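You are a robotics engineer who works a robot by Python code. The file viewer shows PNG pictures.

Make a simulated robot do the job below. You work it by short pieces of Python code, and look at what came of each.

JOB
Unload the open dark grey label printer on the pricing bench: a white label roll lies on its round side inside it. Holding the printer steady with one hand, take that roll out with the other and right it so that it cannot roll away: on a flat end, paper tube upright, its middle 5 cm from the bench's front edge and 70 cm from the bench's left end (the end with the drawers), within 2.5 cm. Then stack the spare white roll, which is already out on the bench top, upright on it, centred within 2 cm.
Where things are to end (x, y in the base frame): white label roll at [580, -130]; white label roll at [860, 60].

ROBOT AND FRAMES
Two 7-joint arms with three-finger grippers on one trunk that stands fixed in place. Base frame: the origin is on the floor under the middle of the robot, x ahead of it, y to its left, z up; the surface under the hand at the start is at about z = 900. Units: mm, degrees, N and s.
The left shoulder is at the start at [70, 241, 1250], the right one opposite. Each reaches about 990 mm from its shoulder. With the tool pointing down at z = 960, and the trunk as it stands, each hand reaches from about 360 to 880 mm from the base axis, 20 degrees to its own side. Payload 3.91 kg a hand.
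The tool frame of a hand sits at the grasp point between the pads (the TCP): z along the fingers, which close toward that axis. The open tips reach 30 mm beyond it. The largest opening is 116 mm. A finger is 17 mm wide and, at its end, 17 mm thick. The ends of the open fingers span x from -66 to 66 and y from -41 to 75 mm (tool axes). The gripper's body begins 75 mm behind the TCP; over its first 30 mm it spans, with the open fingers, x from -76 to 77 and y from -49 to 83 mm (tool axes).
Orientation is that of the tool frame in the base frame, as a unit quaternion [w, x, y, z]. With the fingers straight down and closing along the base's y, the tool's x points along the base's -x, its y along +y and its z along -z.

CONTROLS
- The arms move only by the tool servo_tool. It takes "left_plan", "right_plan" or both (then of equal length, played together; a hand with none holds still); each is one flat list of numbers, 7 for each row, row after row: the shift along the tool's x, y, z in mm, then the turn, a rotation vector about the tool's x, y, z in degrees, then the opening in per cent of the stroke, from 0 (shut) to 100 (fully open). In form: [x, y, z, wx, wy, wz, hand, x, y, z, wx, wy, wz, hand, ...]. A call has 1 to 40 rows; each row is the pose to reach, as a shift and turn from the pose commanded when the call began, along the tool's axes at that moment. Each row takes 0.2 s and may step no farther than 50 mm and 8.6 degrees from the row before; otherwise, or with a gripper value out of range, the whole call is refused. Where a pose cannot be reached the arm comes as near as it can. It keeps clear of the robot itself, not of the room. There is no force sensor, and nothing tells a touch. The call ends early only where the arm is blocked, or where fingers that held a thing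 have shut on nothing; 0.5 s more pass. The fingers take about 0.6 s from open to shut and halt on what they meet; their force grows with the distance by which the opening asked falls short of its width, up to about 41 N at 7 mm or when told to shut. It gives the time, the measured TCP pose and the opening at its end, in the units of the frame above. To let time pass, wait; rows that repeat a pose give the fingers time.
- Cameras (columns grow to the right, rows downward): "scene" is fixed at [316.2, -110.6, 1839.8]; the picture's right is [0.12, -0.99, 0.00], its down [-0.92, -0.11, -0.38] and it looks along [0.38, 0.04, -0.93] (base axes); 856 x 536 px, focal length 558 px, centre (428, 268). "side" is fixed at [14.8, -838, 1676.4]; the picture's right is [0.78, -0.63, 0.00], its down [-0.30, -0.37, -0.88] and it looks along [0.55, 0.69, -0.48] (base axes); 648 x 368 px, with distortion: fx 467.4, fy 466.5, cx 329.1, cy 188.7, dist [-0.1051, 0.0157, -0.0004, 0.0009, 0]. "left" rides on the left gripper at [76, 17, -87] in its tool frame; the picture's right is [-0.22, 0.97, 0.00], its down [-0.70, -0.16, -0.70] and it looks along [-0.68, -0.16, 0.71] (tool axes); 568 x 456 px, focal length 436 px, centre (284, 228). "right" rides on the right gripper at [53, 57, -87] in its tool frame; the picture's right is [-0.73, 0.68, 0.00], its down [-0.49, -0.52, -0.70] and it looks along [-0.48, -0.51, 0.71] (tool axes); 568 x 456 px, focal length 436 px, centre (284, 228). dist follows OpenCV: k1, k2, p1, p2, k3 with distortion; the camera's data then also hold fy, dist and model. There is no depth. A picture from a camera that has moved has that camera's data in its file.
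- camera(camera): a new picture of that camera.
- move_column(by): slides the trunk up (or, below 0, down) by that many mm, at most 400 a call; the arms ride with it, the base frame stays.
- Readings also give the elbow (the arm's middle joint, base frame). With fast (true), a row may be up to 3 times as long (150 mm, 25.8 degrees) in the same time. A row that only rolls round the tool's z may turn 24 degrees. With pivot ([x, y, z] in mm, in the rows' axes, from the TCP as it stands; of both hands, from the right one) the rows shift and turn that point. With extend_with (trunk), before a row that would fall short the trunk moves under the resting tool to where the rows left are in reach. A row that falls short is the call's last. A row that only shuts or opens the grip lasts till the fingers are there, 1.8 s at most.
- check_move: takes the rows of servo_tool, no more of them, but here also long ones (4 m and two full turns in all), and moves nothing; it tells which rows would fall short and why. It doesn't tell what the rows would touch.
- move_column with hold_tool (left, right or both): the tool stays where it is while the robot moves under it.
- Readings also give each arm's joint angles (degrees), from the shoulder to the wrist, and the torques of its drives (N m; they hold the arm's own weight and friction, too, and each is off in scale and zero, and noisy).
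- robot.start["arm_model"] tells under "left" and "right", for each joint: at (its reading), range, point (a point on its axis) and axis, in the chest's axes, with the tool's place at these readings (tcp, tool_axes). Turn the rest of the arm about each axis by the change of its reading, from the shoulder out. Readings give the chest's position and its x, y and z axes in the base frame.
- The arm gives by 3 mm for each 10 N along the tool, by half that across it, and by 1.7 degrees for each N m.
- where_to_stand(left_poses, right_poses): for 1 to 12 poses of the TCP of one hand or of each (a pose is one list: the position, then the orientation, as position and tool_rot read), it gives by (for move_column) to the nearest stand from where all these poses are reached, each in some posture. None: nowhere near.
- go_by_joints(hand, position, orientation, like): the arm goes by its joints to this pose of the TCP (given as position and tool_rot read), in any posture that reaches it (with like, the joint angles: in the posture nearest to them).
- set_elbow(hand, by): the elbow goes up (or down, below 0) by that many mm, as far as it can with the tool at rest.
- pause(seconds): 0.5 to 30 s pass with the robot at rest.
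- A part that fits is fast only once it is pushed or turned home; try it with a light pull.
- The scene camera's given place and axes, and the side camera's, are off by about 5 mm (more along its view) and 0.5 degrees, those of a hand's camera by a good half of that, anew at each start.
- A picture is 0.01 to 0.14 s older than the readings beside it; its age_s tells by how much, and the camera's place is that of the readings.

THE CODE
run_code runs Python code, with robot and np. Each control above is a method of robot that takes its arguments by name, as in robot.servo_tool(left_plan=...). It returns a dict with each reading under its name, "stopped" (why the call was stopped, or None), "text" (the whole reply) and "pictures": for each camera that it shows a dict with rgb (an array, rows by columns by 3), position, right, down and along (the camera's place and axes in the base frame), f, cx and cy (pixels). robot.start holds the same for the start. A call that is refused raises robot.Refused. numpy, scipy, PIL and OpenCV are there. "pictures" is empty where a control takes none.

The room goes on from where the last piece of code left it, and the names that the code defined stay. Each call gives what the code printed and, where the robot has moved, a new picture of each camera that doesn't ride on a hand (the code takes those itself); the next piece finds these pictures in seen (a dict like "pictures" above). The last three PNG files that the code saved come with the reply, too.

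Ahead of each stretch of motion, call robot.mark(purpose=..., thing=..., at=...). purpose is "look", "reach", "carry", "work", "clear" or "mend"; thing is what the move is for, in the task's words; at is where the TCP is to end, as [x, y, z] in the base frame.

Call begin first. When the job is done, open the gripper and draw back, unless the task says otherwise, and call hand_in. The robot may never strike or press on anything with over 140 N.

Request:
begin()

```text
The code runs in /workdir/runs/start0.
time: 0.0
left_position: [646.6, 251.7, 1164.3]
left_tool_rot: [0.0, 0.0, 1.0, 0.001]
left_opening: 116.0
left_joint angles: [148.3, 15.5, 13.9, 89.0, -1.9, -74.9, 35.7]
left_joint torques: [20.2, -1.93, 5.34, -11.65, -0.01, -0.22, 0.01]
left_elbow: [286.3, 331.1, 1535.1]
right_position: [622.0, -344.4, 1255.8]
right_tool_rot: [-0.001, 0.0, 1.0, -0.001]
right_opening: 116.1
right_joint angles: [156.6, 25.1, 12.4, 85.2, 124.5, 90.9, 162.5]
right_joint torques: [20.29, -6.97, 7.0, -10.33, 0.23, -0.28, -0.13]
right_elbow: [234.0, -389.5, 1547.7]
trunk travel left (down, up): [-787.0, 53.0]
chest position: [6.5, -0.7, 1250.1]
chest axes: [[1.0, 0.0, -0.0041], [0.0, 1.0, 0.0004], [0.0041, -0.0004, 1.0]]
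at 0 s; pictures: scene, side
```

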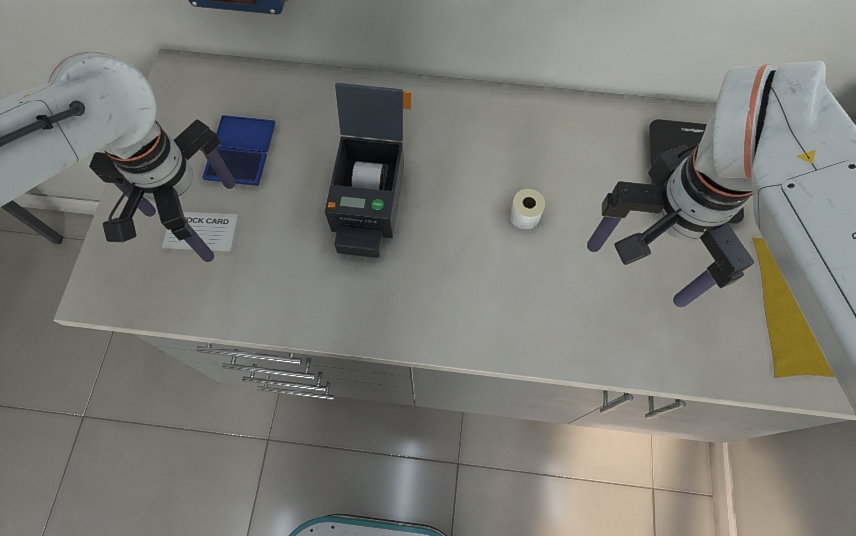

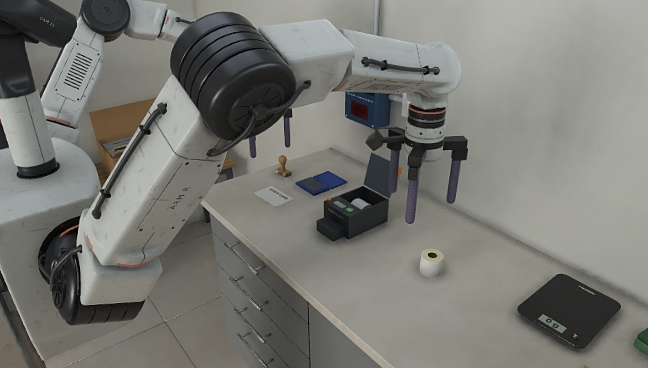

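```python
import cv2, json
from PIL import Image
print(robot.start.keys())
for k,v in robot.start.items():
    if k not in ('pictures','text'): print(k, v)
P={}
for c in ['scene','side','left','right']:
    r=robot.camera(camera=c)
    p=r['pictures'][c]; P[c]=p
    print(c,{k:v for k,v in p.items() if k!='rgb'})
def crop(p,box,s,name):
    im=Image.fromarray(np.asarray(p['rgb']).astype(np.uint8)).crop(box)
    im=im.resize((im.width*s,im.height*s),Image.BICUBIC); im.save(name)
crop(P['scene'],(300,70,440,270),6,'a.png')
crop(P['left'],(0,0,568,456),2,'b.png')
crop(P['right'],(0,0,568,456),2,'c.png')
```

```text
dict_keys(['stopped', 'text', 'time', 'left_position', 'left_tool_rot', 'left_opening', 'left_joint angles', 'left_joint torques', 'left_elbow', 'right_position', 'right_tool_rot', 'right_opening', 'right_joint angles', 'right_joint torques', 'right_elbow', 'trunk travel left (down, up)', 'chest position', 'chest axes', 'pictures', 'arm_model'])
stopped None
time 0.0
left_position [646.6, 251.7, 1164.3]
left_tool_rot [0.0, 0.0, 1.0, 0.001]
left_opening 116.0
left_joint angles [148.3, 15.5, 13.9, 89.0, -1.9, -74.9, 35.7]
left_joint torques [20.2, -1.93, 5.34, -11.65, -0.01, -0.22, 0.01]
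left_elbow [286.3, 331.1, 1535.1]
right_position [622.0, -344.4, 1255.8]
right_tool_rot [-0.001, 0.0, 1.0, -0.001]
right_opening 116.1
right_joint angles [156.6, 25.1, 12.4, 85.2, 124.5, 90.9, 162.5]
right_joint torques [20.29, -6.97, 7.0, -10.33, 0.23, -0.28, -0.13]
right_elbow [234.0, -389.5, 1547.7]
trunk travel left (down, up) [-787.0, 53.0]
chest position [6.5, -0.7, 1250.1]
chest axes [[1.0, 0.0, -0.0041], [0.0, 1.0, 0.0004], [0.0041, -0.0004, 1.0]]
arm_model {'left': {'at': [148.26, 15.51, 13.91, 89.04, -1.87, -74.92, 35.68], 'range': [[-66.0, 170.0], [-23.0, 147.0], [-147.0, 147.0], [2.0, 144.0], [-164.0, 164.0], [-164.0, 164.0], [-172.0, 172.0]], 'point': [[64.8, 165.5, 0.6], [64.8, 241.4, 0.6], [120.7, 271.1, 91.8], [279.2, 332.9, 289.9], [403.6, 313.4, 262.2], [634.1, 253.1, 145.9], [634.5, 253.1, 90.9]], 'axis': [[0.0, -1.0, 0.0004], [-0.8526, 0.0002, 0.5225], [-0.5035, -0.2676, -0.8215], [0.0694, 0.9352, -0.3472], [-0.8695, 0.2274, 0.4385], [-0.5088, -0.7033, 0.4965], [-0.0077, 0.0003, 1.0]], 'slides': [False, False, False, False, False, False, False], 'tcp': [635.8, 253.1, -79.1], 'tool_axes': [[-1.0, -0.0001, -0.0077], [-0.0001, 1.0, -0.0003], [0.0077, -0.0003, -1.0]]}, 'right': {'at': [156.57, 25.06, 12.41, 85.25, 124.46, 90.93, 162.47], 'range': [[-66.0, 170.0], [-23.0, 147.0], [-147.0, 147.0], [2.0, 144.0], [-164.0, 164.0], [-164.0, 164.0], [-172.0, 172.0]], 'point': [[64.8, -164.6, 0.7], [64.8, -240.5, 0.7], [104.4, -287.5, 93.2], [227.2, -390.9, 299.2], [356.1, -385.3, 298.2], [610.5, -343.2, 236.9], [610.9, -343.2, 181.9]], 'axis': [[0.0, -1.0, 0.0004], [0.9192, -0.0001, -0.3939], [0.3568, -0.4233, 0.8328], [-0.0346, 0.8849, 0.4645], [0.9599, 0.1588, -0.231], [0.2646, 0.8256, -0.4983], [0.0074, -0.0001, -1.0]], 'slides': [False, False, False, False,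 False, False, False], 'tcp': [612.2, -343.2, 11.9], 'tool_axes': [[-1.0, 0.0001, -0.0074], [0.0001, 1.0, -0.0001], [0.0074, -0.0001, -1.0]]}}
scene {'position': array([ 316.2, -110.6, 1839.8]), 'right': array([ 0.1187, -0.9929,  0.    ]), 'down': array([-0.9191, -0.1099, -0.3785]), 'along': array([ 0.3758,  0.0449, -0.9256]), 'f': 557.5, 'cx': 428.0, 'cy': 268.0, 'age_s': 0.105}
side {'position': array([  14.8, -838. , 1676.4]), 'right': array([ 0.7793, -0.6266,  0.    ]), 'down': array([-0.2982, -0.3709, -0.8795]), 'along': array([ 0.5511,  0.6854, -0.4759]), 'f': 467.4, 'cx': 329.1, 'cy': 188.7, 'fy': 466.5, 'dist': array([-0.1051,  0.0157, -0.0004,  0.0009,  0.    ]), 'model': 'radial', 'age_s': 0.104}
left {'position': array([ 569.8,  268.2, 1251.6]), 'right': array([0.2232, 0.9748, 0.0014]), 'down': array([ 0.6973, -0.1607,  0.6984]), 'along': array([ 0.6811, -0.1549, -0.7156]), 'f': 435.6, 'cx': 284.0, 'cy': 228.0, 'age_s': 0.111}
right {'position': array([ 568.9, -287.8, 1344.3]), 'right': array([ 7.323e-01,  6.810e-01, -6.000e-04]), 'down': array([ 0.4864, -0.5225,  0.7003]), 'along': array([ 0.4767, -0.5132, -0.7138]), 'f': 435.6, 'cx': 284.0, 'cy': 228.0, 'age_s': 0.115}
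at 0 s; pictures: a.png, b.png, c.png
```

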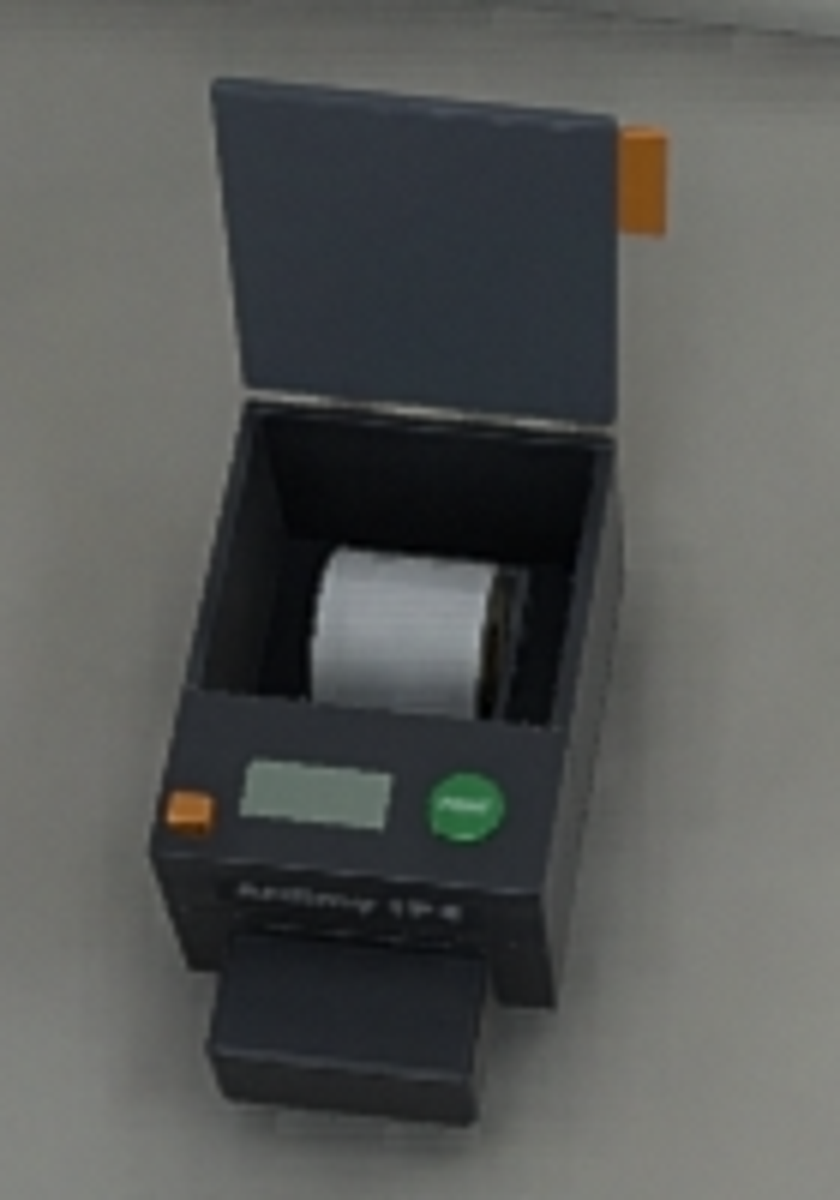

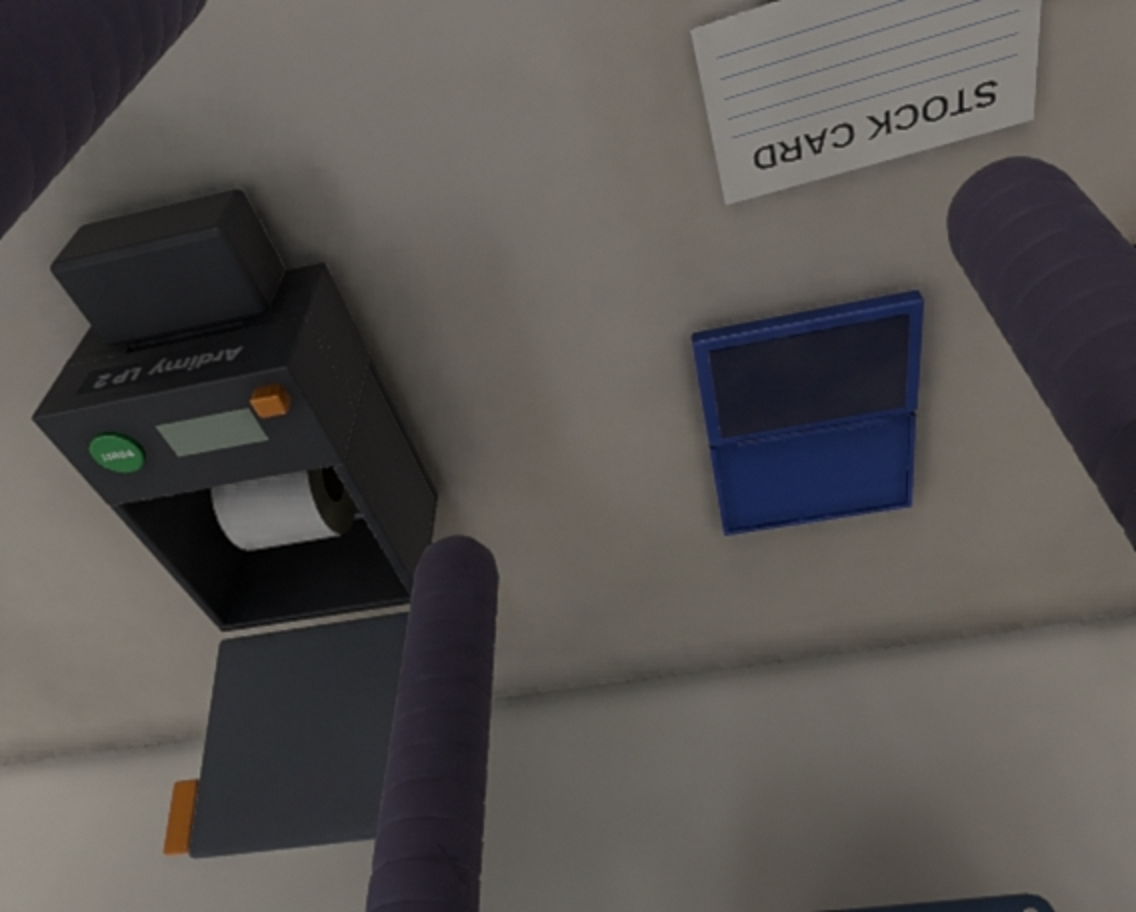

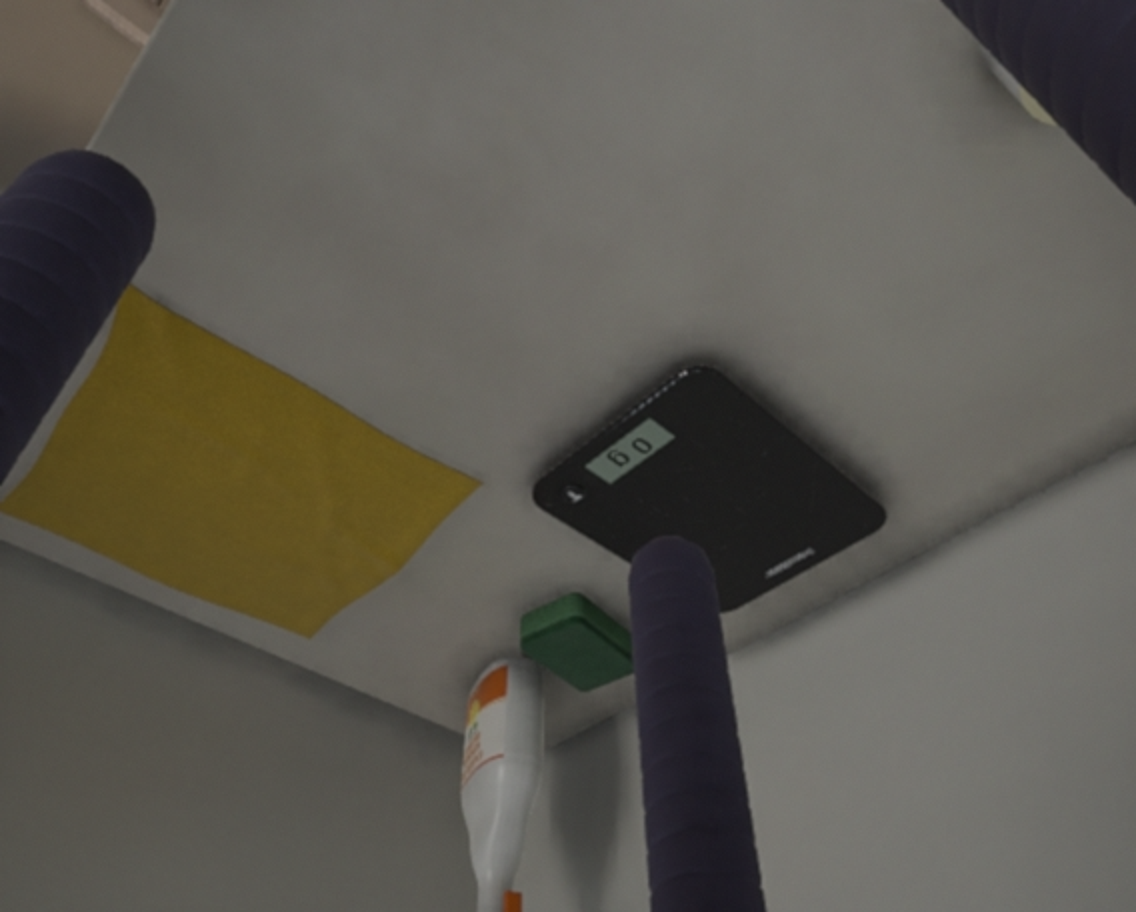

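```python
def ray(p,u,v):
    if 'dist' in p:
        K=np.array([[p['f'],0,p['cx']],[0,p['fy'],p['cy']],[0,0,1]])
        x,y=cv2.undistortPoints(np.array([[[u,v]]],float),K,np.array(p['dist']))[0,0]
    else:
        x=(u-p['cx'])/p['f']; y=(v-p['cy'])/p['f']
    d=np.array(p['along'])+x*np.array(p['right'])+y*np.array(p['down'])
    return np.array(p['position'],float),d/np.linalg.norm(d)
def onz(p,u,v,z):
    o,d=ray(p,u,v); return o+d*(z-o[2])/d[2]
def proj(p,X):
    d=np.array(X,float)-p['position']; x=d@p['right']/(d@p['along']); y=d@p['down']/(d@p['along'])
    if 'dist' in p:
        k1,k2,p1,p2,k3=p['dist']; r2=x*x+y*y; s=1+k1*r2+k2*r2*r2+k3*r2**3
        xd=x*s+2*p1*x*y+p2*(r2+2*x*x); yd=y*s+p1*(r2+2*y*y)+2*p2*x*y
        return np.array([p['f']*xd+p['cx'],p['fy']*yd+p['cy']])
    return np.array([p['f']*x+p['cx'],p['f']*y+p['cy']])
def tri(obs):
    A=np.zeros((3,3));b=np.zeros(3);R=[]
    for p,u,v in obs:
        o,d=ray(p,u,v);M=np.eye(3)-np.outer(d,d);A+=M;b+=M@o;R.append((o,M))
    X=np.linalg.solve(A,b)
    return X.round(1),[round(float(np.linalg.norm(M@(X-o))),1) for o,M in R]
def S(u,v): return (P['scene'],300+u/6,70+v/6)
def L(u,v): return (P['left'],u/2,v/2)
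pts={'topFL':(S(150,850),L(288,366)),'topFR':(S(542,892),L(35,415)),'botFL':(S(188,968),L(325,264)),
'green':(S(466,806),L(117,453)),'orange':(S(188,806),L(269,405)),
'openFL':(S(200,690),L(337,467)),'openFR':(S(552,727),L(118,505)),'topBR':(S(612,436),L(222,630)),
'lidTR':(S(616,118),L(190,857)),'trayTL':(S(207,1042),L(218,228)),'trayTR':(S(474,1075),L(53,266))}
for k,o in pts.items(): print(k,tri(o))
for u,v in [(54,320),(400,362),(850,414),(160,49),(700,102),(527,222)]: print((u,v),onz(P['scene'],u,v,900).round(1))
crop(P['side'],(300,140,460,290),6,'a.png')
crop(P['scene'],(490,170,570,250),10,'b.png')
im=np.asarray(P['left']['rgb']).astype(float)[150:340,0:240]
im=(255*(im/255)**0.55).astype(np.uint8)
Image.fromarray(im).resize((1200,950),Image.BICUBIC).save('c.png')
```

```text
topFL (array([745.5, 119. , 990.9]), [1.7, 1.7])
topFR (array([748. ,   6.2, 986.9]), [2.2, 2.2])
botFL (array([744. , 119.1, 919.6]), [2.9, 2.9])
green (array([770. ,  31.3, 992.6]), [2.2, 2.2])
orange (array([755.9, 108.5, 999.6]), [1.3, 1.3])
openFL (array([799.7, 114.9, 990.7]), [2.2, 2.2])
openFR (array([800.4,  11. , 990. ]), [2.5, 2.5])
topBR (array([901.2,   7.2, 989.2]), [1.1, 1.1])
lidTR (array([ 933.6,    5.9, 1092.6]), [0.4, 0.4])
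trayTL (array([704.3, 100.6, 952.5]), [1.4, 1.4])
trayTR (array([707.6,  22.9, 944.5]), [2.4, 2.4])
(54, 320) [522.  574.7 900. ]
(400, 362) [520.3 -38.2 900. ]
(850, 414) [ 522.5 -785.1  900. ]
(160, 49) [1138.5  573.3  900. ]
(700, 102) [1134.  -580.9  900. ]
(527, 222) [ 812.9 -239.2  900. ]
at 0 s; pictures: a.png, b.png, c.png
```

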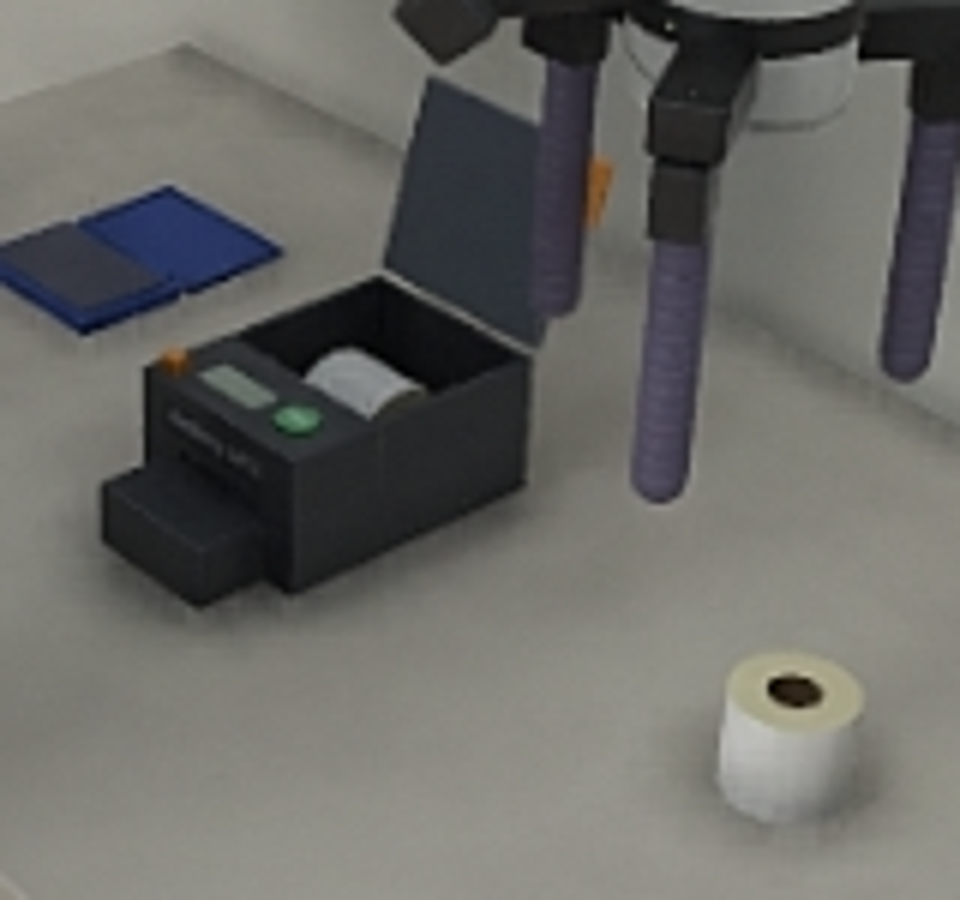

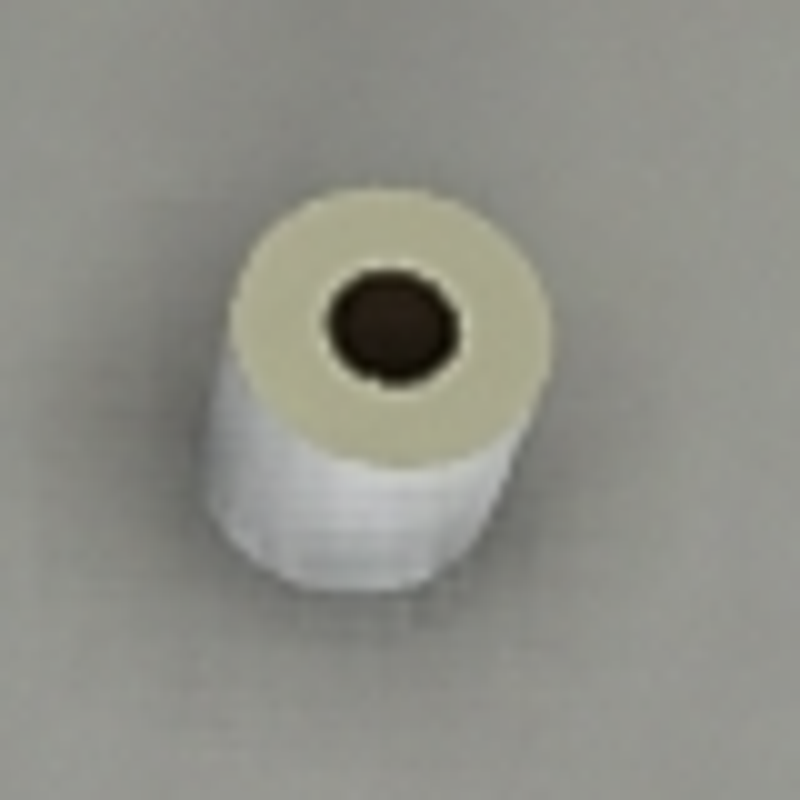

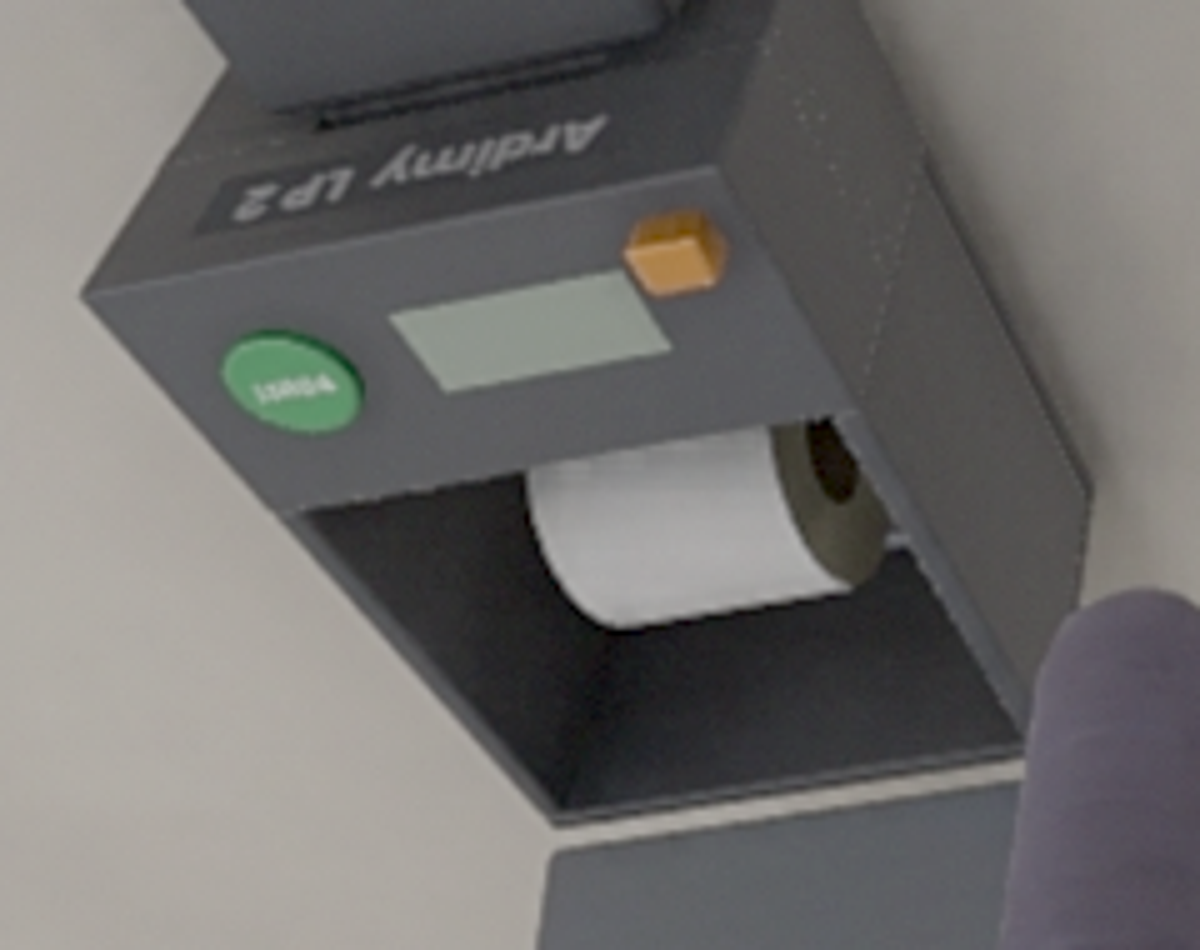

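```python
def cropg(p,box,s,name,g=0.6):
    im=np.asarray(p['rgb']).astype(float); im=(255*(im/255)**g).astype(np.uint8)
    im=Image.fromarray(im).crop(box); im=im.resize((int(im.width*s),int(im.height*s)),Image.BICUBIC); im.save(name); return im
cropg(P['scene'],(570,120,790,320),5,'a.png')
cropg(P['scene'],(70,90,260,280),5,'b.png')
cropg(P['side'],(350,70,490,240),6,'c.png')
```

```text
at 0 s; pictures: a.png, b.png, c.png
```

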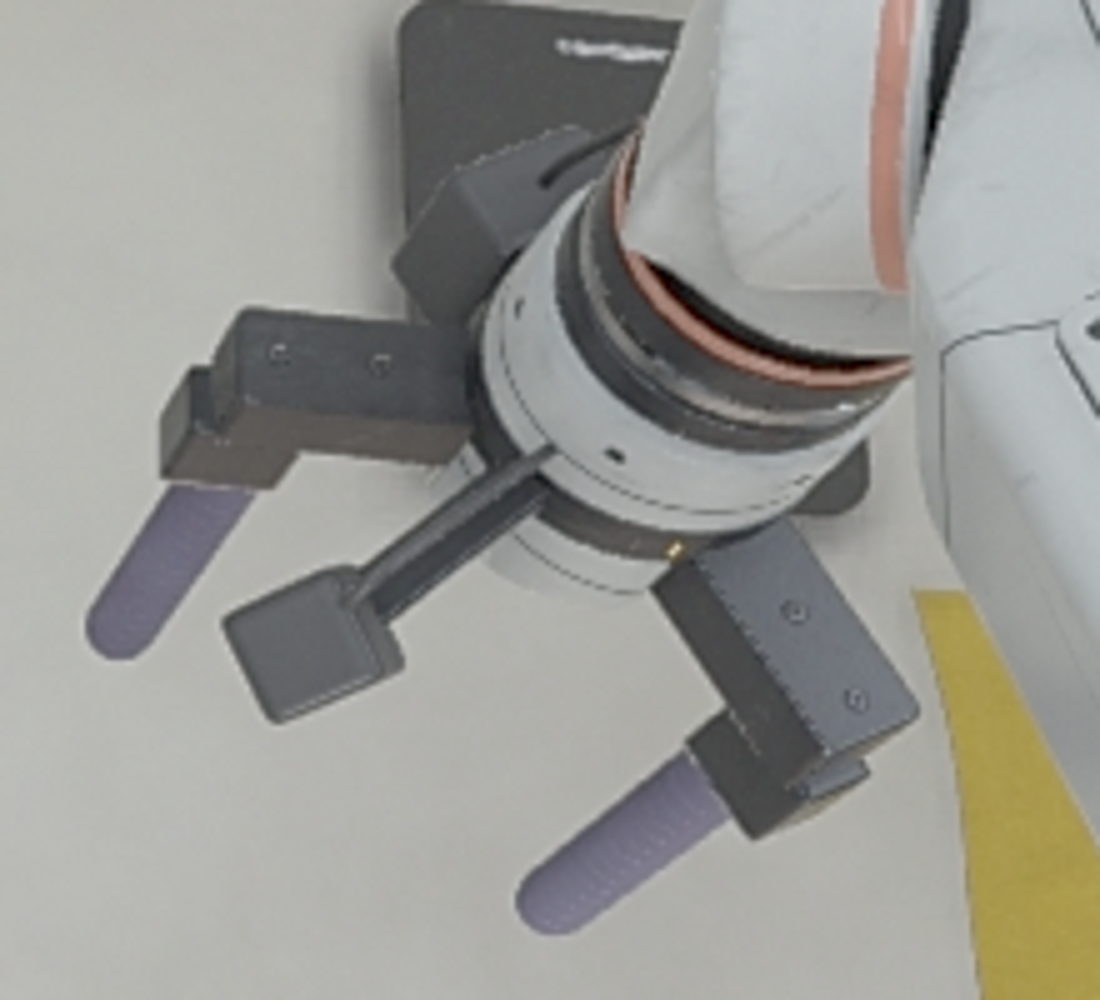

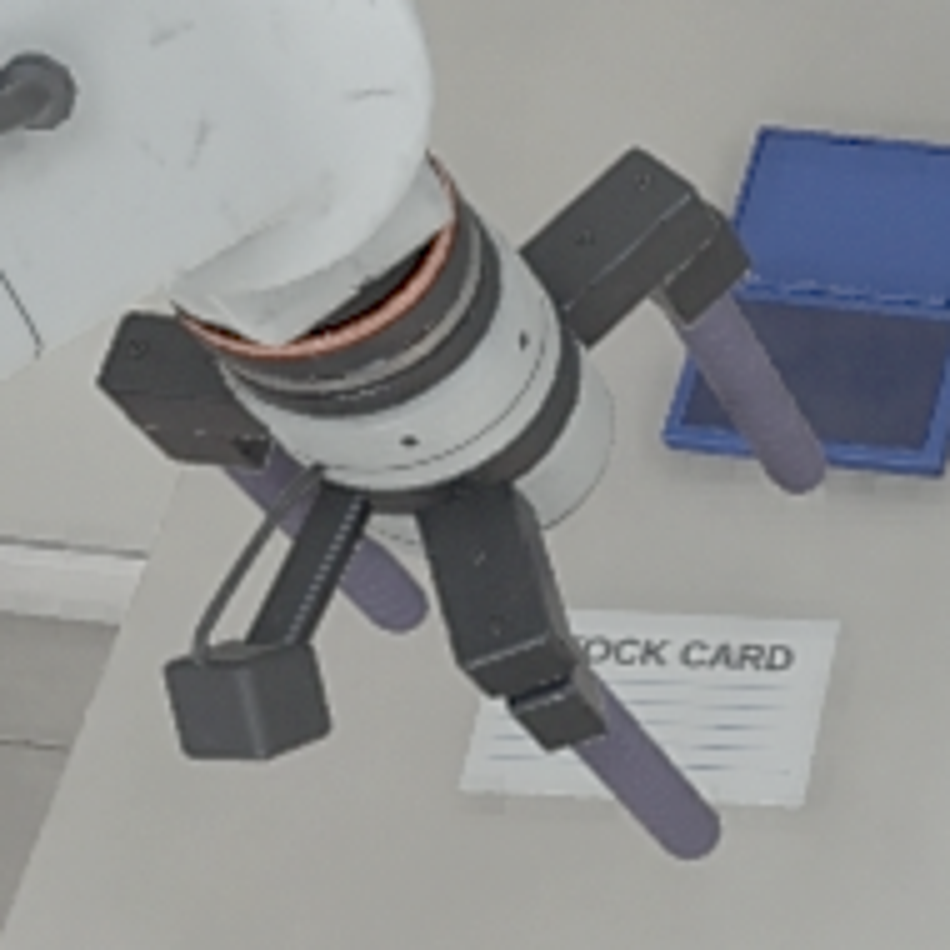

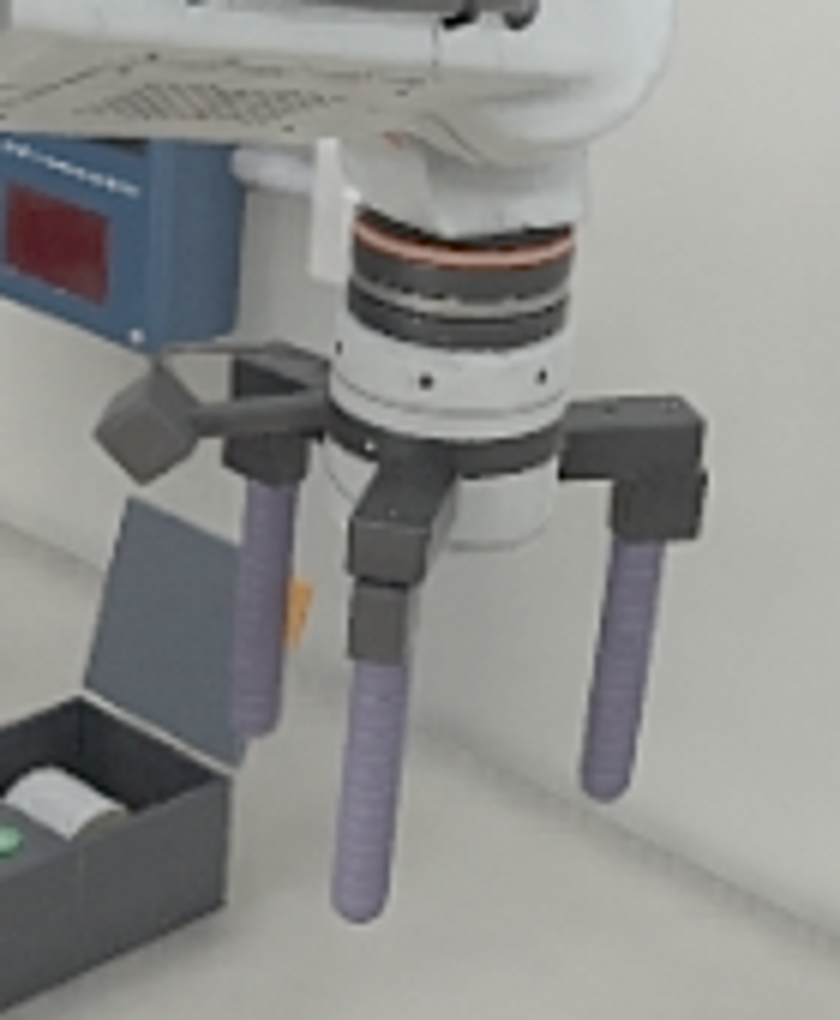

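```python
cropg(P['scene'],(320,125,415,225),12,'a.png',0.45)
cropg(P['side'],(312,178,398,248),14,'b.png',0.45)
cropg(P['left'],(50,215,230,325),7,'c.png',0.4)
```

```text
at 0 s; pictures: a.png, b.png, c.png
```

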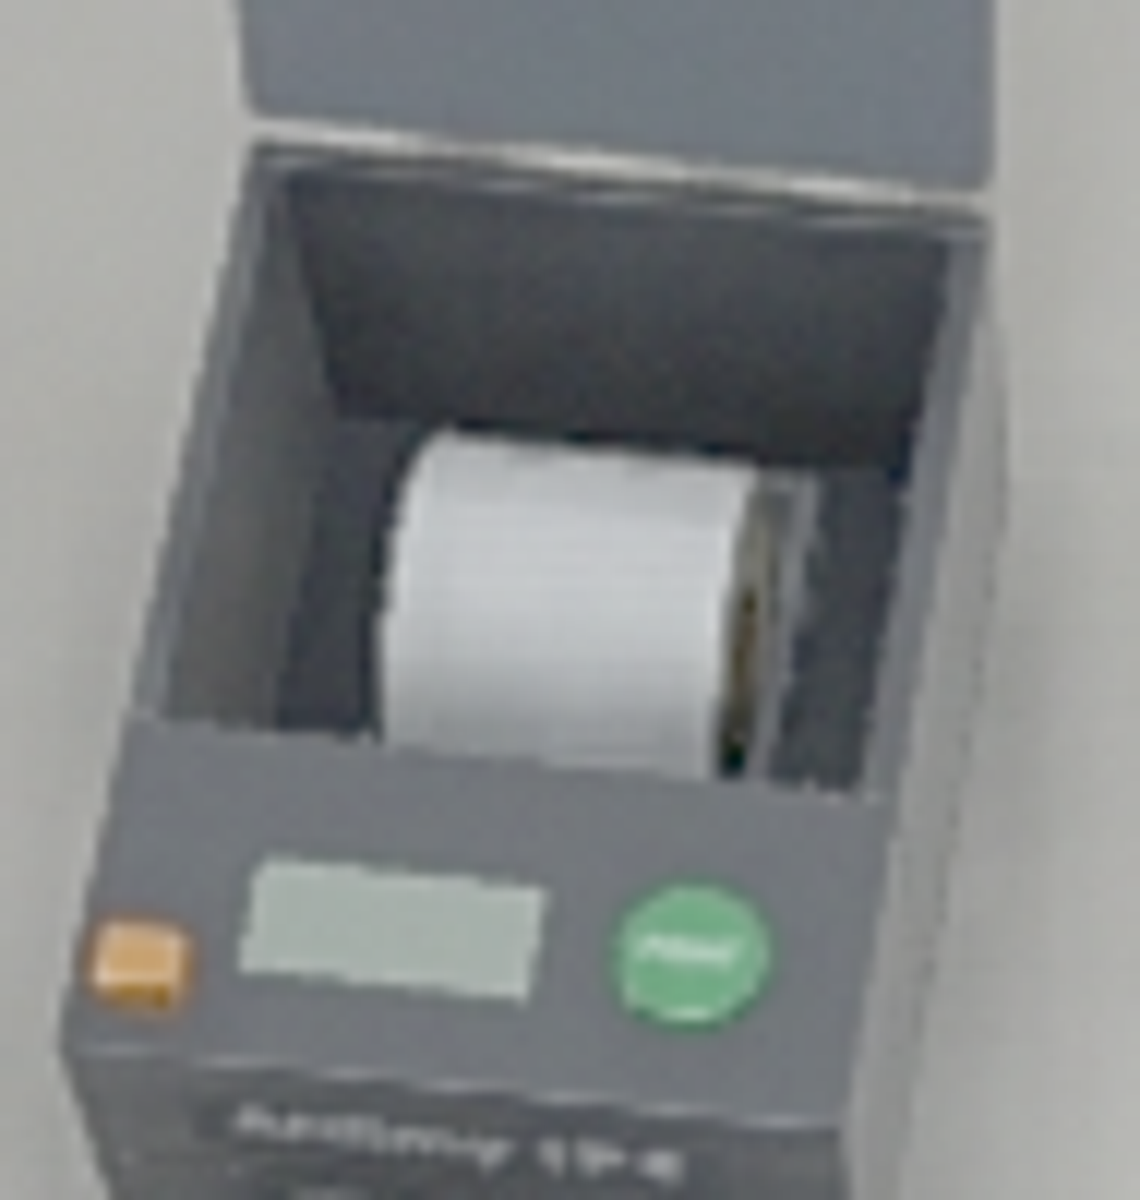

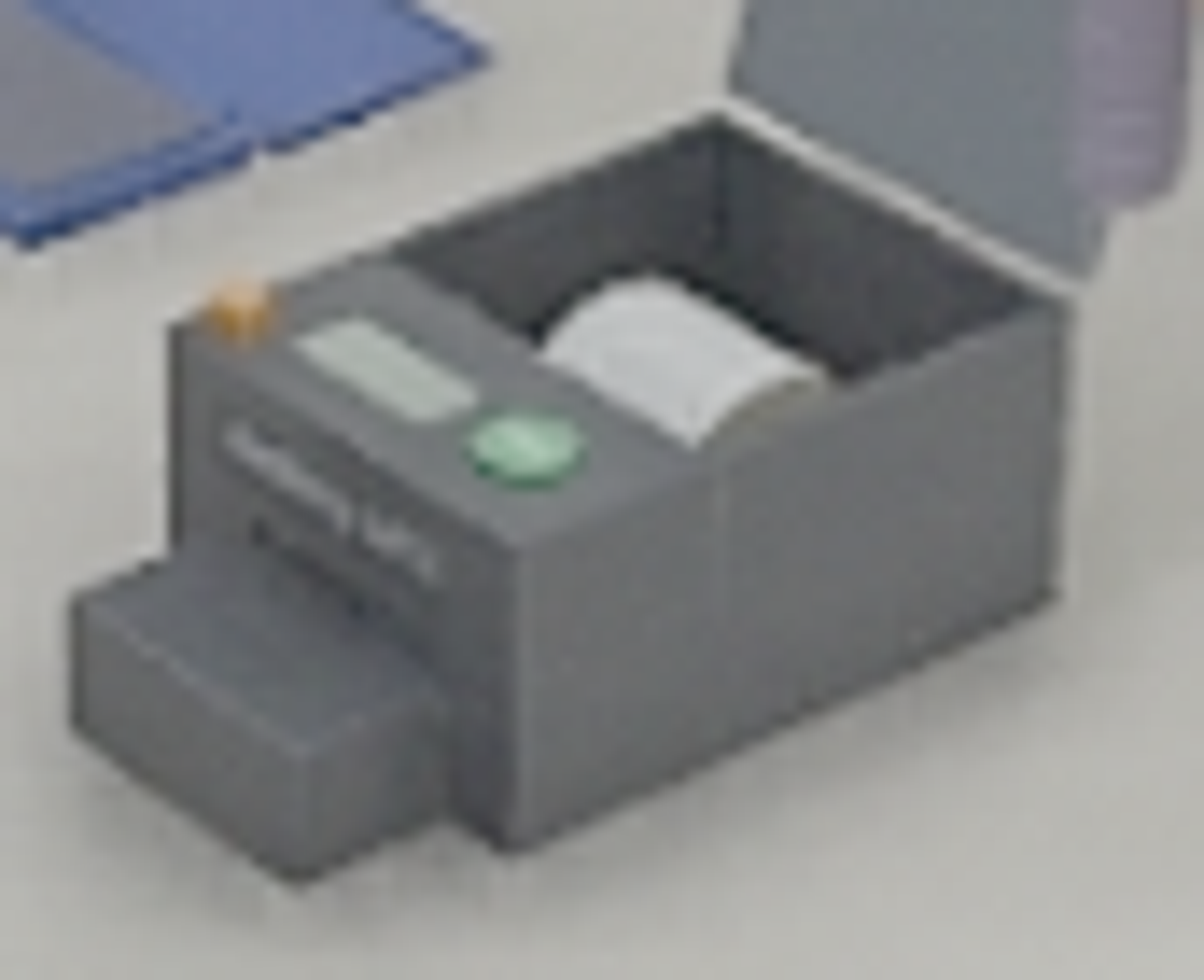

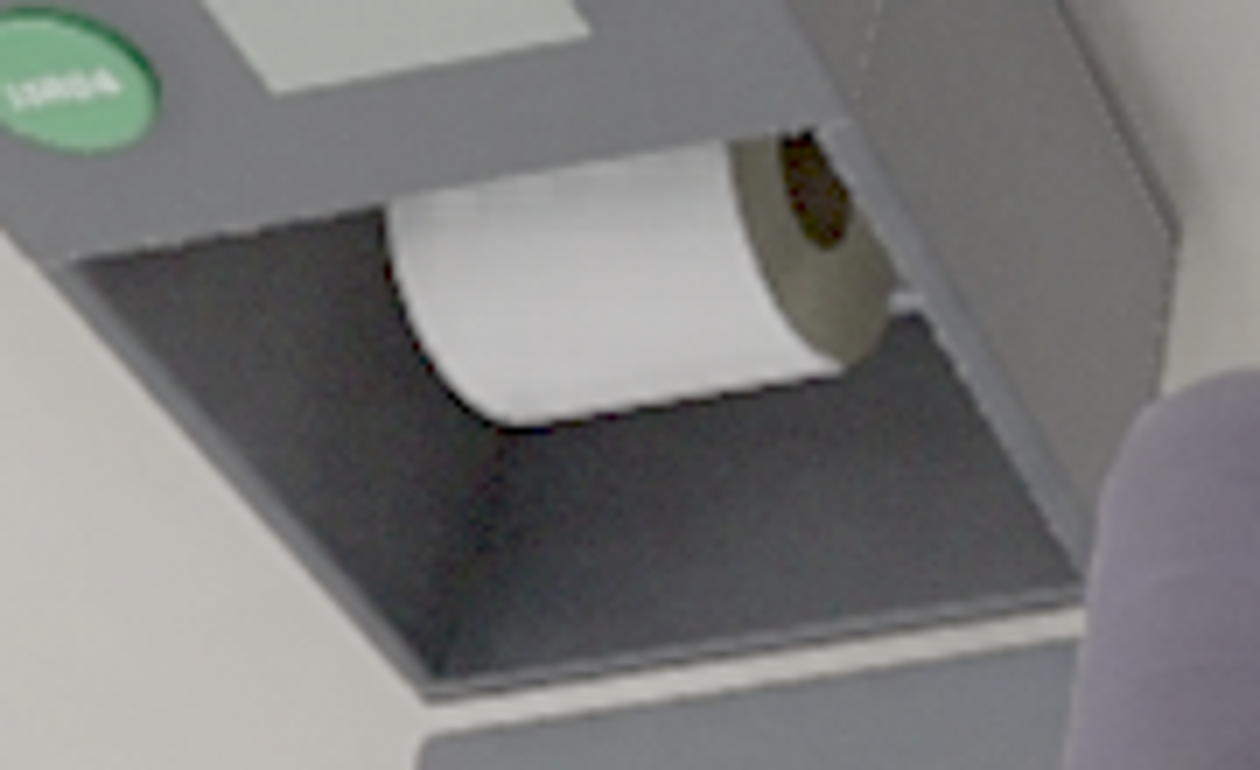

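```python
from scipy.spatial.transform import Rotation as Rot, Slerp
from scipy.optimize import least_squares
def q2R(q): return Rot.from_quat([q[1],q[2],q[3],q[0]]).as_matrix()
def R2q(R):
    q=Rot.from_matrix(R).as_quat(); return [q[3],q[0],q[1],q[2]]
st=robot.start
def tipc(s,h,k,z=21.5):
    r=s[h+'_opening']/2+8.5; a=np.radians({'A':90,'B':-30,'C':210}[k])
    return np.array(s[h+'_position'])+q2R(s[h+'_tool_rot'])@np.array([r*np.cos(a),r*np.sin(a),z])
def adj(p,d):
    q=dict(p); B=np.array([p['right'],p['down'],p['along']]).T
    B2=B@Rot.from_rotvec(np.radians(d[3:6])).as_matrix()
    q['position']=p['position']+B@d[:3]; q['right'],q['down'],q['along']=B2.T
    return q
def Z(c,x0,y0,s): return lambda u,v:(c,x0+u/s,y0+v/s)
S6=Z('scene',300,70,6);S12=Z('scene',320,125,12);D14=Z('side',312,178,14);D6=Z('side',300,140,6)
L2=Z('left',0,0,2);L5=Z('left',0,150,5);L7=Z('left',50,215,7);R2=Z('right',0,0,2)
SR=Z('scene',570,120,5);SL=Z('scene',70,90,5);DR=Z('side',350,70,6);SS=Z('scene',490,170,10);S1=Z('scene',0,0,1);D1=Z('side',0,0,1)
known=[(tipc(st,'right','A'),SR(119,626)),(tipc(st,'right','B'),SR(553,898)),
(tipc(st,'left','A'),SL(399,604)),(tipc(st,'left','B'),SL(690,830)),(tipc(st,'left','C'),SL(799,467)),
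(tipc(st,'right','A'),DR(256,714)),(tipc(st,'right','B'),DR(360,895)),(tipc(st,'right','C'),DR(606,778)),
(tipc(st,'left','A'),L2(1015,222)),(tipc(st,'left','C'),L2(456,577)),
(tipc(st,'right','B'),R2(86,218)),(tipc(st,'right','C'),R2(672,577))]
for X,(c,u,v) in known: print(c,(proj(P[c],X)-[u,v]).round(1))
names=['px','py','yaw','z0','H','W','D','db','tw','td','tW','tH','lx','lz','l0x','l0z','rx','ry','rz','R','Lr','sx','sy','Rs','Ls']
x0=dict(px=747,py=62,yaw=0,z0=900,H=88,W=57,D=155,db=54,tw=5,td=42,tW=40,tH=42,lx=187,lz=192,l0x=160,l0z=95,rx=105,ry=0,rz=45,R=28,Lr=52,sx=810,sy=-238,Rs=28,Ls=52)
def PP(m,x,y,z):
    a=np.radians(m['yaw']); return np.array([m['px']+x*np.cos(a)-y*np.sin(a),m['py']+x*np.sin(a)+y*np.cos(a),m['z0']+z])
mobs=[(lambda m:PP(m,0,m['W'],m['H']),[S12(60,1045),D14(168,325),L5(720,166)]),
(lambda m:PP(m,0,-m['W'],m['H']),[S12(845,1122),D14(518,548),L5(82,295)]),
(lambda m:PP(m,m['D'],m['W'],m['H']),[S12(253,143),D14(716,110)]),
(lambda m:PP(m,m['D'],-m['W'],m['H']),[S12(988,218),D14(1072,302),L7(424,706)]),
(lambda m:PP(m,m['db'],m['W']-m['tw'],m['H']),[S12(162,720),L7(816,127)]),
(lambda m:PP(m,m['db'],-m['W']+m['tw'],m['H']),[S12(862,795),L7(74,260)]),
(lambda m:PP(m,m['D']-m['tw'],-m['W']+m['tw'],m['H']),[S12(950,240),L7(442,681)]),
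(lambda m:PP(m,0,m['W'],0),[S6(188,968),L2(325,263)]),
(lambda m:PP(m,0,-m['W'],0),[S6(555,1009),D14(510,860)]),
(lambda m:PP(m,m['D'],-m['W'],0),[D14(1058,602)]),
(lambda m:PP(m,m['D'],m['W'],0),[L7(1180,232)]),
(lambda m:PP(m,-m['td'],m['tW'],m['tH']),[S6(206,1043),D14(68,596),L2(218,228)]),
(lambda m:PP(m,-m['td'],-m['tW'],m['tH']),[S6(472,1075),D14(305,755),L2(52,266)]),
(lambda m:PP(m,-m['td'],m['tW'],0),[S6(224,1099),D14(70,728),L2(243,189)]),
(lambda m:PP(m,-m['td'],-m['tW'],0),[S6(477,1126),D14(300,890)]),
(lambda m:PP(m,m['lx'],m['W'],m['lz']),[S6(211,78),D6(429,77)]),
(lambda m:PP(m,m['lx'],-m['W'],m['lz']),[S6(618,116),L2(188,858)]),
(lambda m:PP(m,m['l0x'],m['W'],m['l0z']),[S12(248,113),D14(726,88)]),
(lambda m:PP(m,m['l0x'],-m['W'],m['l0z']),[S12(993,192),D14(1090,285),L7(420,736)]),
(lambda m:np.array([m['sx'],m['sy'],m['z0']+m['Ls']]),[SS(392,328),D6(795,691)]),
]
free=[[S12(692,950),D14(526,443),L5(291,385)],[S12(262,858),D14(362,317),L5(672,350)],[S12(547,888),D14(483,398),L5(445,392)],
[S12(527,1001),D14(420,425),L5(390,315)],[S12(239,969),D14(294,347),L5(620,269)],
[S1(160,49),D6(187,43)],[S1(54,320),D1(201,202)],[S1(238,214),L2(727,204),D1(293,198)],[S1(231,251.5),L2(692,30),D1(274,208)],
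[S1(275,121),L2(725,534),D6(283,250)],[S1(221,115.5),L2(912,506),D6(170,186)],[S1(753,238),R2(484,483)],[S1(775,377),R2(131,285)]]
def circ(m,kind):
    t=np.linspace(0,2*np.pi,240)
    if kind=='rl': return np.array([PP(m,m['rx']+m['R']*np.cos(a),m['ry']+m['Lr']/2,m['rz']+m['R']*np.sin(a)) for a in t])
    if kind=='rr': return np.array([PP(m,m['rx']+m['R']*np.cos(a),m['ry']-m['Lr']/2,m['rz']+m['R']*np.sin(a)) for a in t])
    z=m['z0']+(m['Ls'] if kind=='st' else 0)
    return np.c_[m['sx']+m['Rs']*np.cos(t),m['sy']+m['Rs']*np.sin(t),z+0*t]
def projN(p,X):
    d=np.asarray(X,float)-p['position']; w=d@p['along']; x=d@p['right']/w; y=d@p['down']/w
    if 'dist' in p:
        k1,k2,p1,p2,k3=p['dist']; r2=x*x+y*y; s=1+k1*r2+k2*r2*r2
        return np.c_[p['f']*(x*s+2*p1*x*y+p2*(r2+2*x*x))+p['cx'],p['fy']*(y*s+p1*(r2+2*y*y)+2*p2*x*y)+p['cy']]
    return np.c_[p['f']*x+p['cx'],p['f']*y+p['cy']]
def dpoly(U,q):
    a=U[:-1];b=U[1:];e=b-a;t=np.clip(((q-a)*e).sum(1)/(e*e).sum(1),0,1);d=q-(a+t[:,None]*e);n=np.linalg.norm(d,axis=1);i=n.argmin()
    return n[i]*np.sign(e[i,0]*d[i,1]-e[i,1]*d[i,0])
cobs={'rl':[S12(440,436),S12(405,490),S12(388,570),S12(383,650),S12(386,730),D14(545,350),D14(580,305),D14(630,279),L7(727,150),L7(742,230),L7(775,310),L7(815,358),L7(870,350),L7(893,290)],
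'rr':[S12(755,475),S12(733,550),S12(720,650),S12(716,760),S12(780,540),S12(768,650),D14(700,440),D14(745,400),D14(800,375),L7(386,215),L7(402,290),L7(440,370),L7(490,420)],
'st':[SS(230,320),SS(390,187),SS(553,335),SS(400,469),SS(280,222),SS(505,232),SS(285,425),SS(510,428),D6(727,688),D6(863,697),D6(795,653),D6(795,731)],
'sb':[SS(360,594),SS(255,560),SS(455,560),D6(780,822),D6(735,805),D6(830,808)]}
cams=['scene','side','left','right']
camof={c:c for c in cams}
sig={'scene':[5,5,9,.5,.5,.5],'side':[5,5,9,.5,.5,.5],'left':[3,3,4,.3,.3,.3],'right':[3,3,4,.3,.3,.3]}
def unpack(x):
    m=dict(zip(names,x[:len(names)])); k=len(names)
    dC={c:x[k+6*i:k+6*i+6] for i,c in enumerate(cams)}; k+=24
    return m,dC,x[k:].reshape(-1,3)
def res(x):
    m,dC,F=unpack(x); C={c:adj(P[c],dC[camof[c]]) for c in camof}; r=[]
    for c in cams: r+=list(dC[c]/sig[c]*0.6)
    for X,(c,u,v) in known: r+=list((proj(C[c],X)-[u,v])*(0.4 if camof[c] in('left','right') else 1))
    for f,o in mobs:
        for c,u,v in o: r+=list(proj(C[c],f(m))-[u,v])
    for X,o in zip(F,free):
        for c,u,v in o: r+=list(0.7*(proj(C[c],X)-[u,v]))
    for k,o in cobs.items():
        X=circ(m,k); U={c:projN(C[c],X) for c in set(a[0] for a in o)}
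        for c,u,v in o: r.append(dpoly(U[c],np.array([u,v])))
    return np.array(r)
def fit():
    F0=[tri([(P[c],u,v) for c,u,v in o])[0] for o in free]
    xx=np.r_[[x0[n] for n in names],np.zeros(24),np.ravel(F0)]
    s=least_squares(res,xx,loss='soft_l1',x_scale='jac',max_nfev=40)
    m,dC,F=unpack(s.x); sd=np.sqrt(np.diag(np.linalg.pinv(s.jac.T@s.jac)))*0.6
    print({n:(round(m[n],1),round(e,1)) for n,e in zip(names,sd)}); print({c:d.round(2) for c,d in dC.items()}); print(F.round(1)); print('rms',np.sqrt((s.fun**2).mean()),np.abs(s.fun).max())
    return m,dC,F
np.set_printoptions(suppress=True,legacy='1.25',linewidth=160)
m,dC,F=fit()
```

```text
scene [ 3.1 -5.1]
scene [ 3.5 -5.2]
scene [ 4.9 -4.3]
scene [ 4.8 -4.9]
scene [ 4.  -4.6]
side [-2.2 -0.2]
side [-2.3 -0.1]
side [-2.4 -0.6]
left [10.7  8.8]
left [10.2  2.6]
right [11.3  4.5]
right [-3.2 -2.2]
{'px': (758.2, 1.1), 'py': (59.0, 0.6), 'yaw': (0.0, 0.1), 'z0': (903.0, 1.5), 'H': (75.9, 0.6), 'W': (57.5, 0.2), 'D': (158.8, 0.7), 'db': (55.8, 0.5), 'tw': (5.3, 0.4), 'td': (42.3, 0.4), 'tW': (38.4, 0.4), 'tH': (33.6, 0.9), 'lx': (188.6, 1.0), 'lz': (184.1, 1.0), 'l0x': (160.0, 1.0), 'l0z': (80.6, 1.0), 'rx': (99.7, 0.7), 'ry': (-0.0, 0.3), 'rz': (37.3, 1.3), 'R': (27.9, 0.9), 'Lr': (51.3, 0.4), 'sx': (835.0, 1.5), 'sy': (-240.5, 0.9), 'Rs': (29.2, 0.4), 'Ls': (48.4, 1.3)}
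{'scene': array([-2.31, -2.71,  1.58,  0.29,  0.52, -0.  ]), 'side': array([-4.44,  0.07,  0.36,  0.  ,  0.02, -0.25]), 'left': array([3.33, 2.04, 1.83, 0.16, 0.18, 0.27]), 'right': array([-0.4 , -0.18,  5.96,  0.  ,  0.04,  0.14])}
[[ 781.9   27.1  983.2]
 [ 791.3   92.2  980.6]
 [ 790.9   50.1  981.1]
 [ 773.    50.1  980.6]
 [ 772.7   92.2  980.5]
 [1150.8  567.4  897.4]
 [ 551.4  624.2  819.1]
 [ 770.8  299.   902.8]
 [ 697.1  293.8  897.7]
 [ 989.2  275.7  904.4]
 [ 989.1  386.2  904.7]
 [ 840.4 -670.1  898.4]
 [ 578.6 -679.   899.4]]
rms 0.40278026439907416 4.298068055128436
at 0 s; pictures: none, as the robot has not moved
```

```python
free.pop(6)
m,dC,F=fit()
C={c:adj(P[c],dC[c]) for c in cams}
for u,v in [(54,320),(400,362),(850,414),(160,49)]: print((u,v),onz(C['scene'],u,v,901).round(1))
def Rx(a): return Rot.from_euler('x',a,degrees=True).as_matrix()
def Ry(a): return Rot.from_euler('y',a,degrees=True).as_matrix()
def Rz(a): return Rot.from_euler('z',a,degrees=True).as_matrix()
RD=np.diag([-1.,1,-1])
cmd={h:(np.array(st[h+'_position']),q2R(st[h+'_tool_rot']),100.) for h in('left','right')}
def fing(op,k,z=21.5):
    r=op/2+8.5; a=np.radians({'A':90,'B':-30,'C':210}[k]); return np.array([r*np.cos(a),r*np.sin(a),z])
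def rows(h,poses):
    p0,R0,_=cmd[h]; out=[]
    for p,R,g in poses:
        out+=list(R0.T@(np.array(p)-p0))+list(np.degrees(Rot.from_matrix(R0.T@R).as_rotvec()))+[g]
    return [float(a) for a in out]
def chk(**kw):
    r=robot.check_move(**{h+'_plan':rows(h,v) for h,v in kw.items()}); print(r['text']); return r
RLh=Ry(-76)@Rz(-90)@RD
pLh=np.array([735,59,921.])-RLh@((fing(91.5,'B')+fing(91.5,'C'))/2)
print(pLh,RLh.round(2))
chk(left=[([640,150,1080],Ry(-38)@Rz(-45)@RD,100),(pLh-60*RLh[:,2],RLh,100),(pLh,RLh,100)])
for yaw,pair in [(150,'AC'),(-90,'BC')]:
    Rg=Ry(-32)@Rz(yaw)@RD
    pg=np.array([858,59,940.])-15*Rg[:,2]-Rg@((fing(62,pair[0])+fing(62,pair[1]))/2)
    print(yaw,pg)
    chk(right=[([700,-150,1170],Ry(-16)@Rz(yaw/2)@RD,60),(pg-90*Rg[:,2],Rg,60),(pg,Rg,60),(pg+[-8,0,80],Rg,60)])
```

```text
{'px': (758.4, 1.1), 'py': (59.1, 0.6), 'yaw': (0.1, 0.1), 'z0': (902.8, 1.5), 'H': (75.8, 0.6), 'W': (57.5, 0.2), 'D': (158.8, 0.7), 'db': (55.8, 0.5), 'tw': (5.4, 0.4), 'td': (42.3, 0.5), 'tW': (38.5, 0.4), 'tH': (33.6, 0.9), 'lx': (188.6, 1.0), 'lz': (184.1, 1.0), 'l0x': (160.1, 1.0), 'l0z': (80.6, 1.0), 'rx': (99.7, 0.7), 'ry': (-0.0, 0.3), 'rz': (37.3, 1.3), 'R': (27.9, 0.9), 'Lr': (51.3, 0.4), 'sx': (835.2, 1.5), 'sy': (-240.4, 0.9), 'Rs': (29.2, 0.4), 'Ls': (48.5, 1.3)}
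{'scene': array([-1.71, -2.52,  1.63,  0.31,  0.48, -0.01]), 'side': array([-4.57,  0.08,  2.18,  0.  ,  0.04, -0.24]), 'left': array([3.27, 2.04, 1.93, 0.16, 0.22, 0.27]), 'right': array([-0.43, -0.19,  5.96,  0.  ,  0.06,  0.14])}
[[ 782.2   27.2  983. ]
 [ 791.6   92.3  980.4]
 [ 791.2   50.2  980.9]
 [ 773.3   50.2  980.4]
 [ 773.    92.2  980.3]
 [1152.4  569.   895.9]
 [ 771.1  299.2  902.4]
 [ 697.2  293.9  897.7]
 [ 989.7  276.   904. ]
 [ 989.8  386.7  904.2]
 [ 839.9 -669.1  899.5]
 [ 578.7 -678.3  900.1]]
rms 0.29689440263276684 1.4036449469759305
(54, 320) [531.5 565.8 901. ]
(400, 362) [528.9 -43.5 901. ]
(850, 414) [ 530.1 -793.7  901. ]
(160, 49) [1148.   565.3  901. ]
[720.7007733   59.         952.52059233] [[-0.    0.24  0.97]
 [ 1.    0.    0.  ]
 [-0.    0.97 -0.24]]
every row is in reach
150 [855.40689675  59.         981.41966098]
every row is in reach
-90 [855.40689675  59.         981.41966098]
right hand would fall short: row 1, 2, 3, 4 (row 1: joint 6, 7 at its end (1 is at the shoulder); short by 94.0 mm and 20.0 degrees; another posture of the arm reaches the last pose; with extend_with the robot looks for a place from which the rows are in reach)
at 0 s; pictures: scene, side
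```

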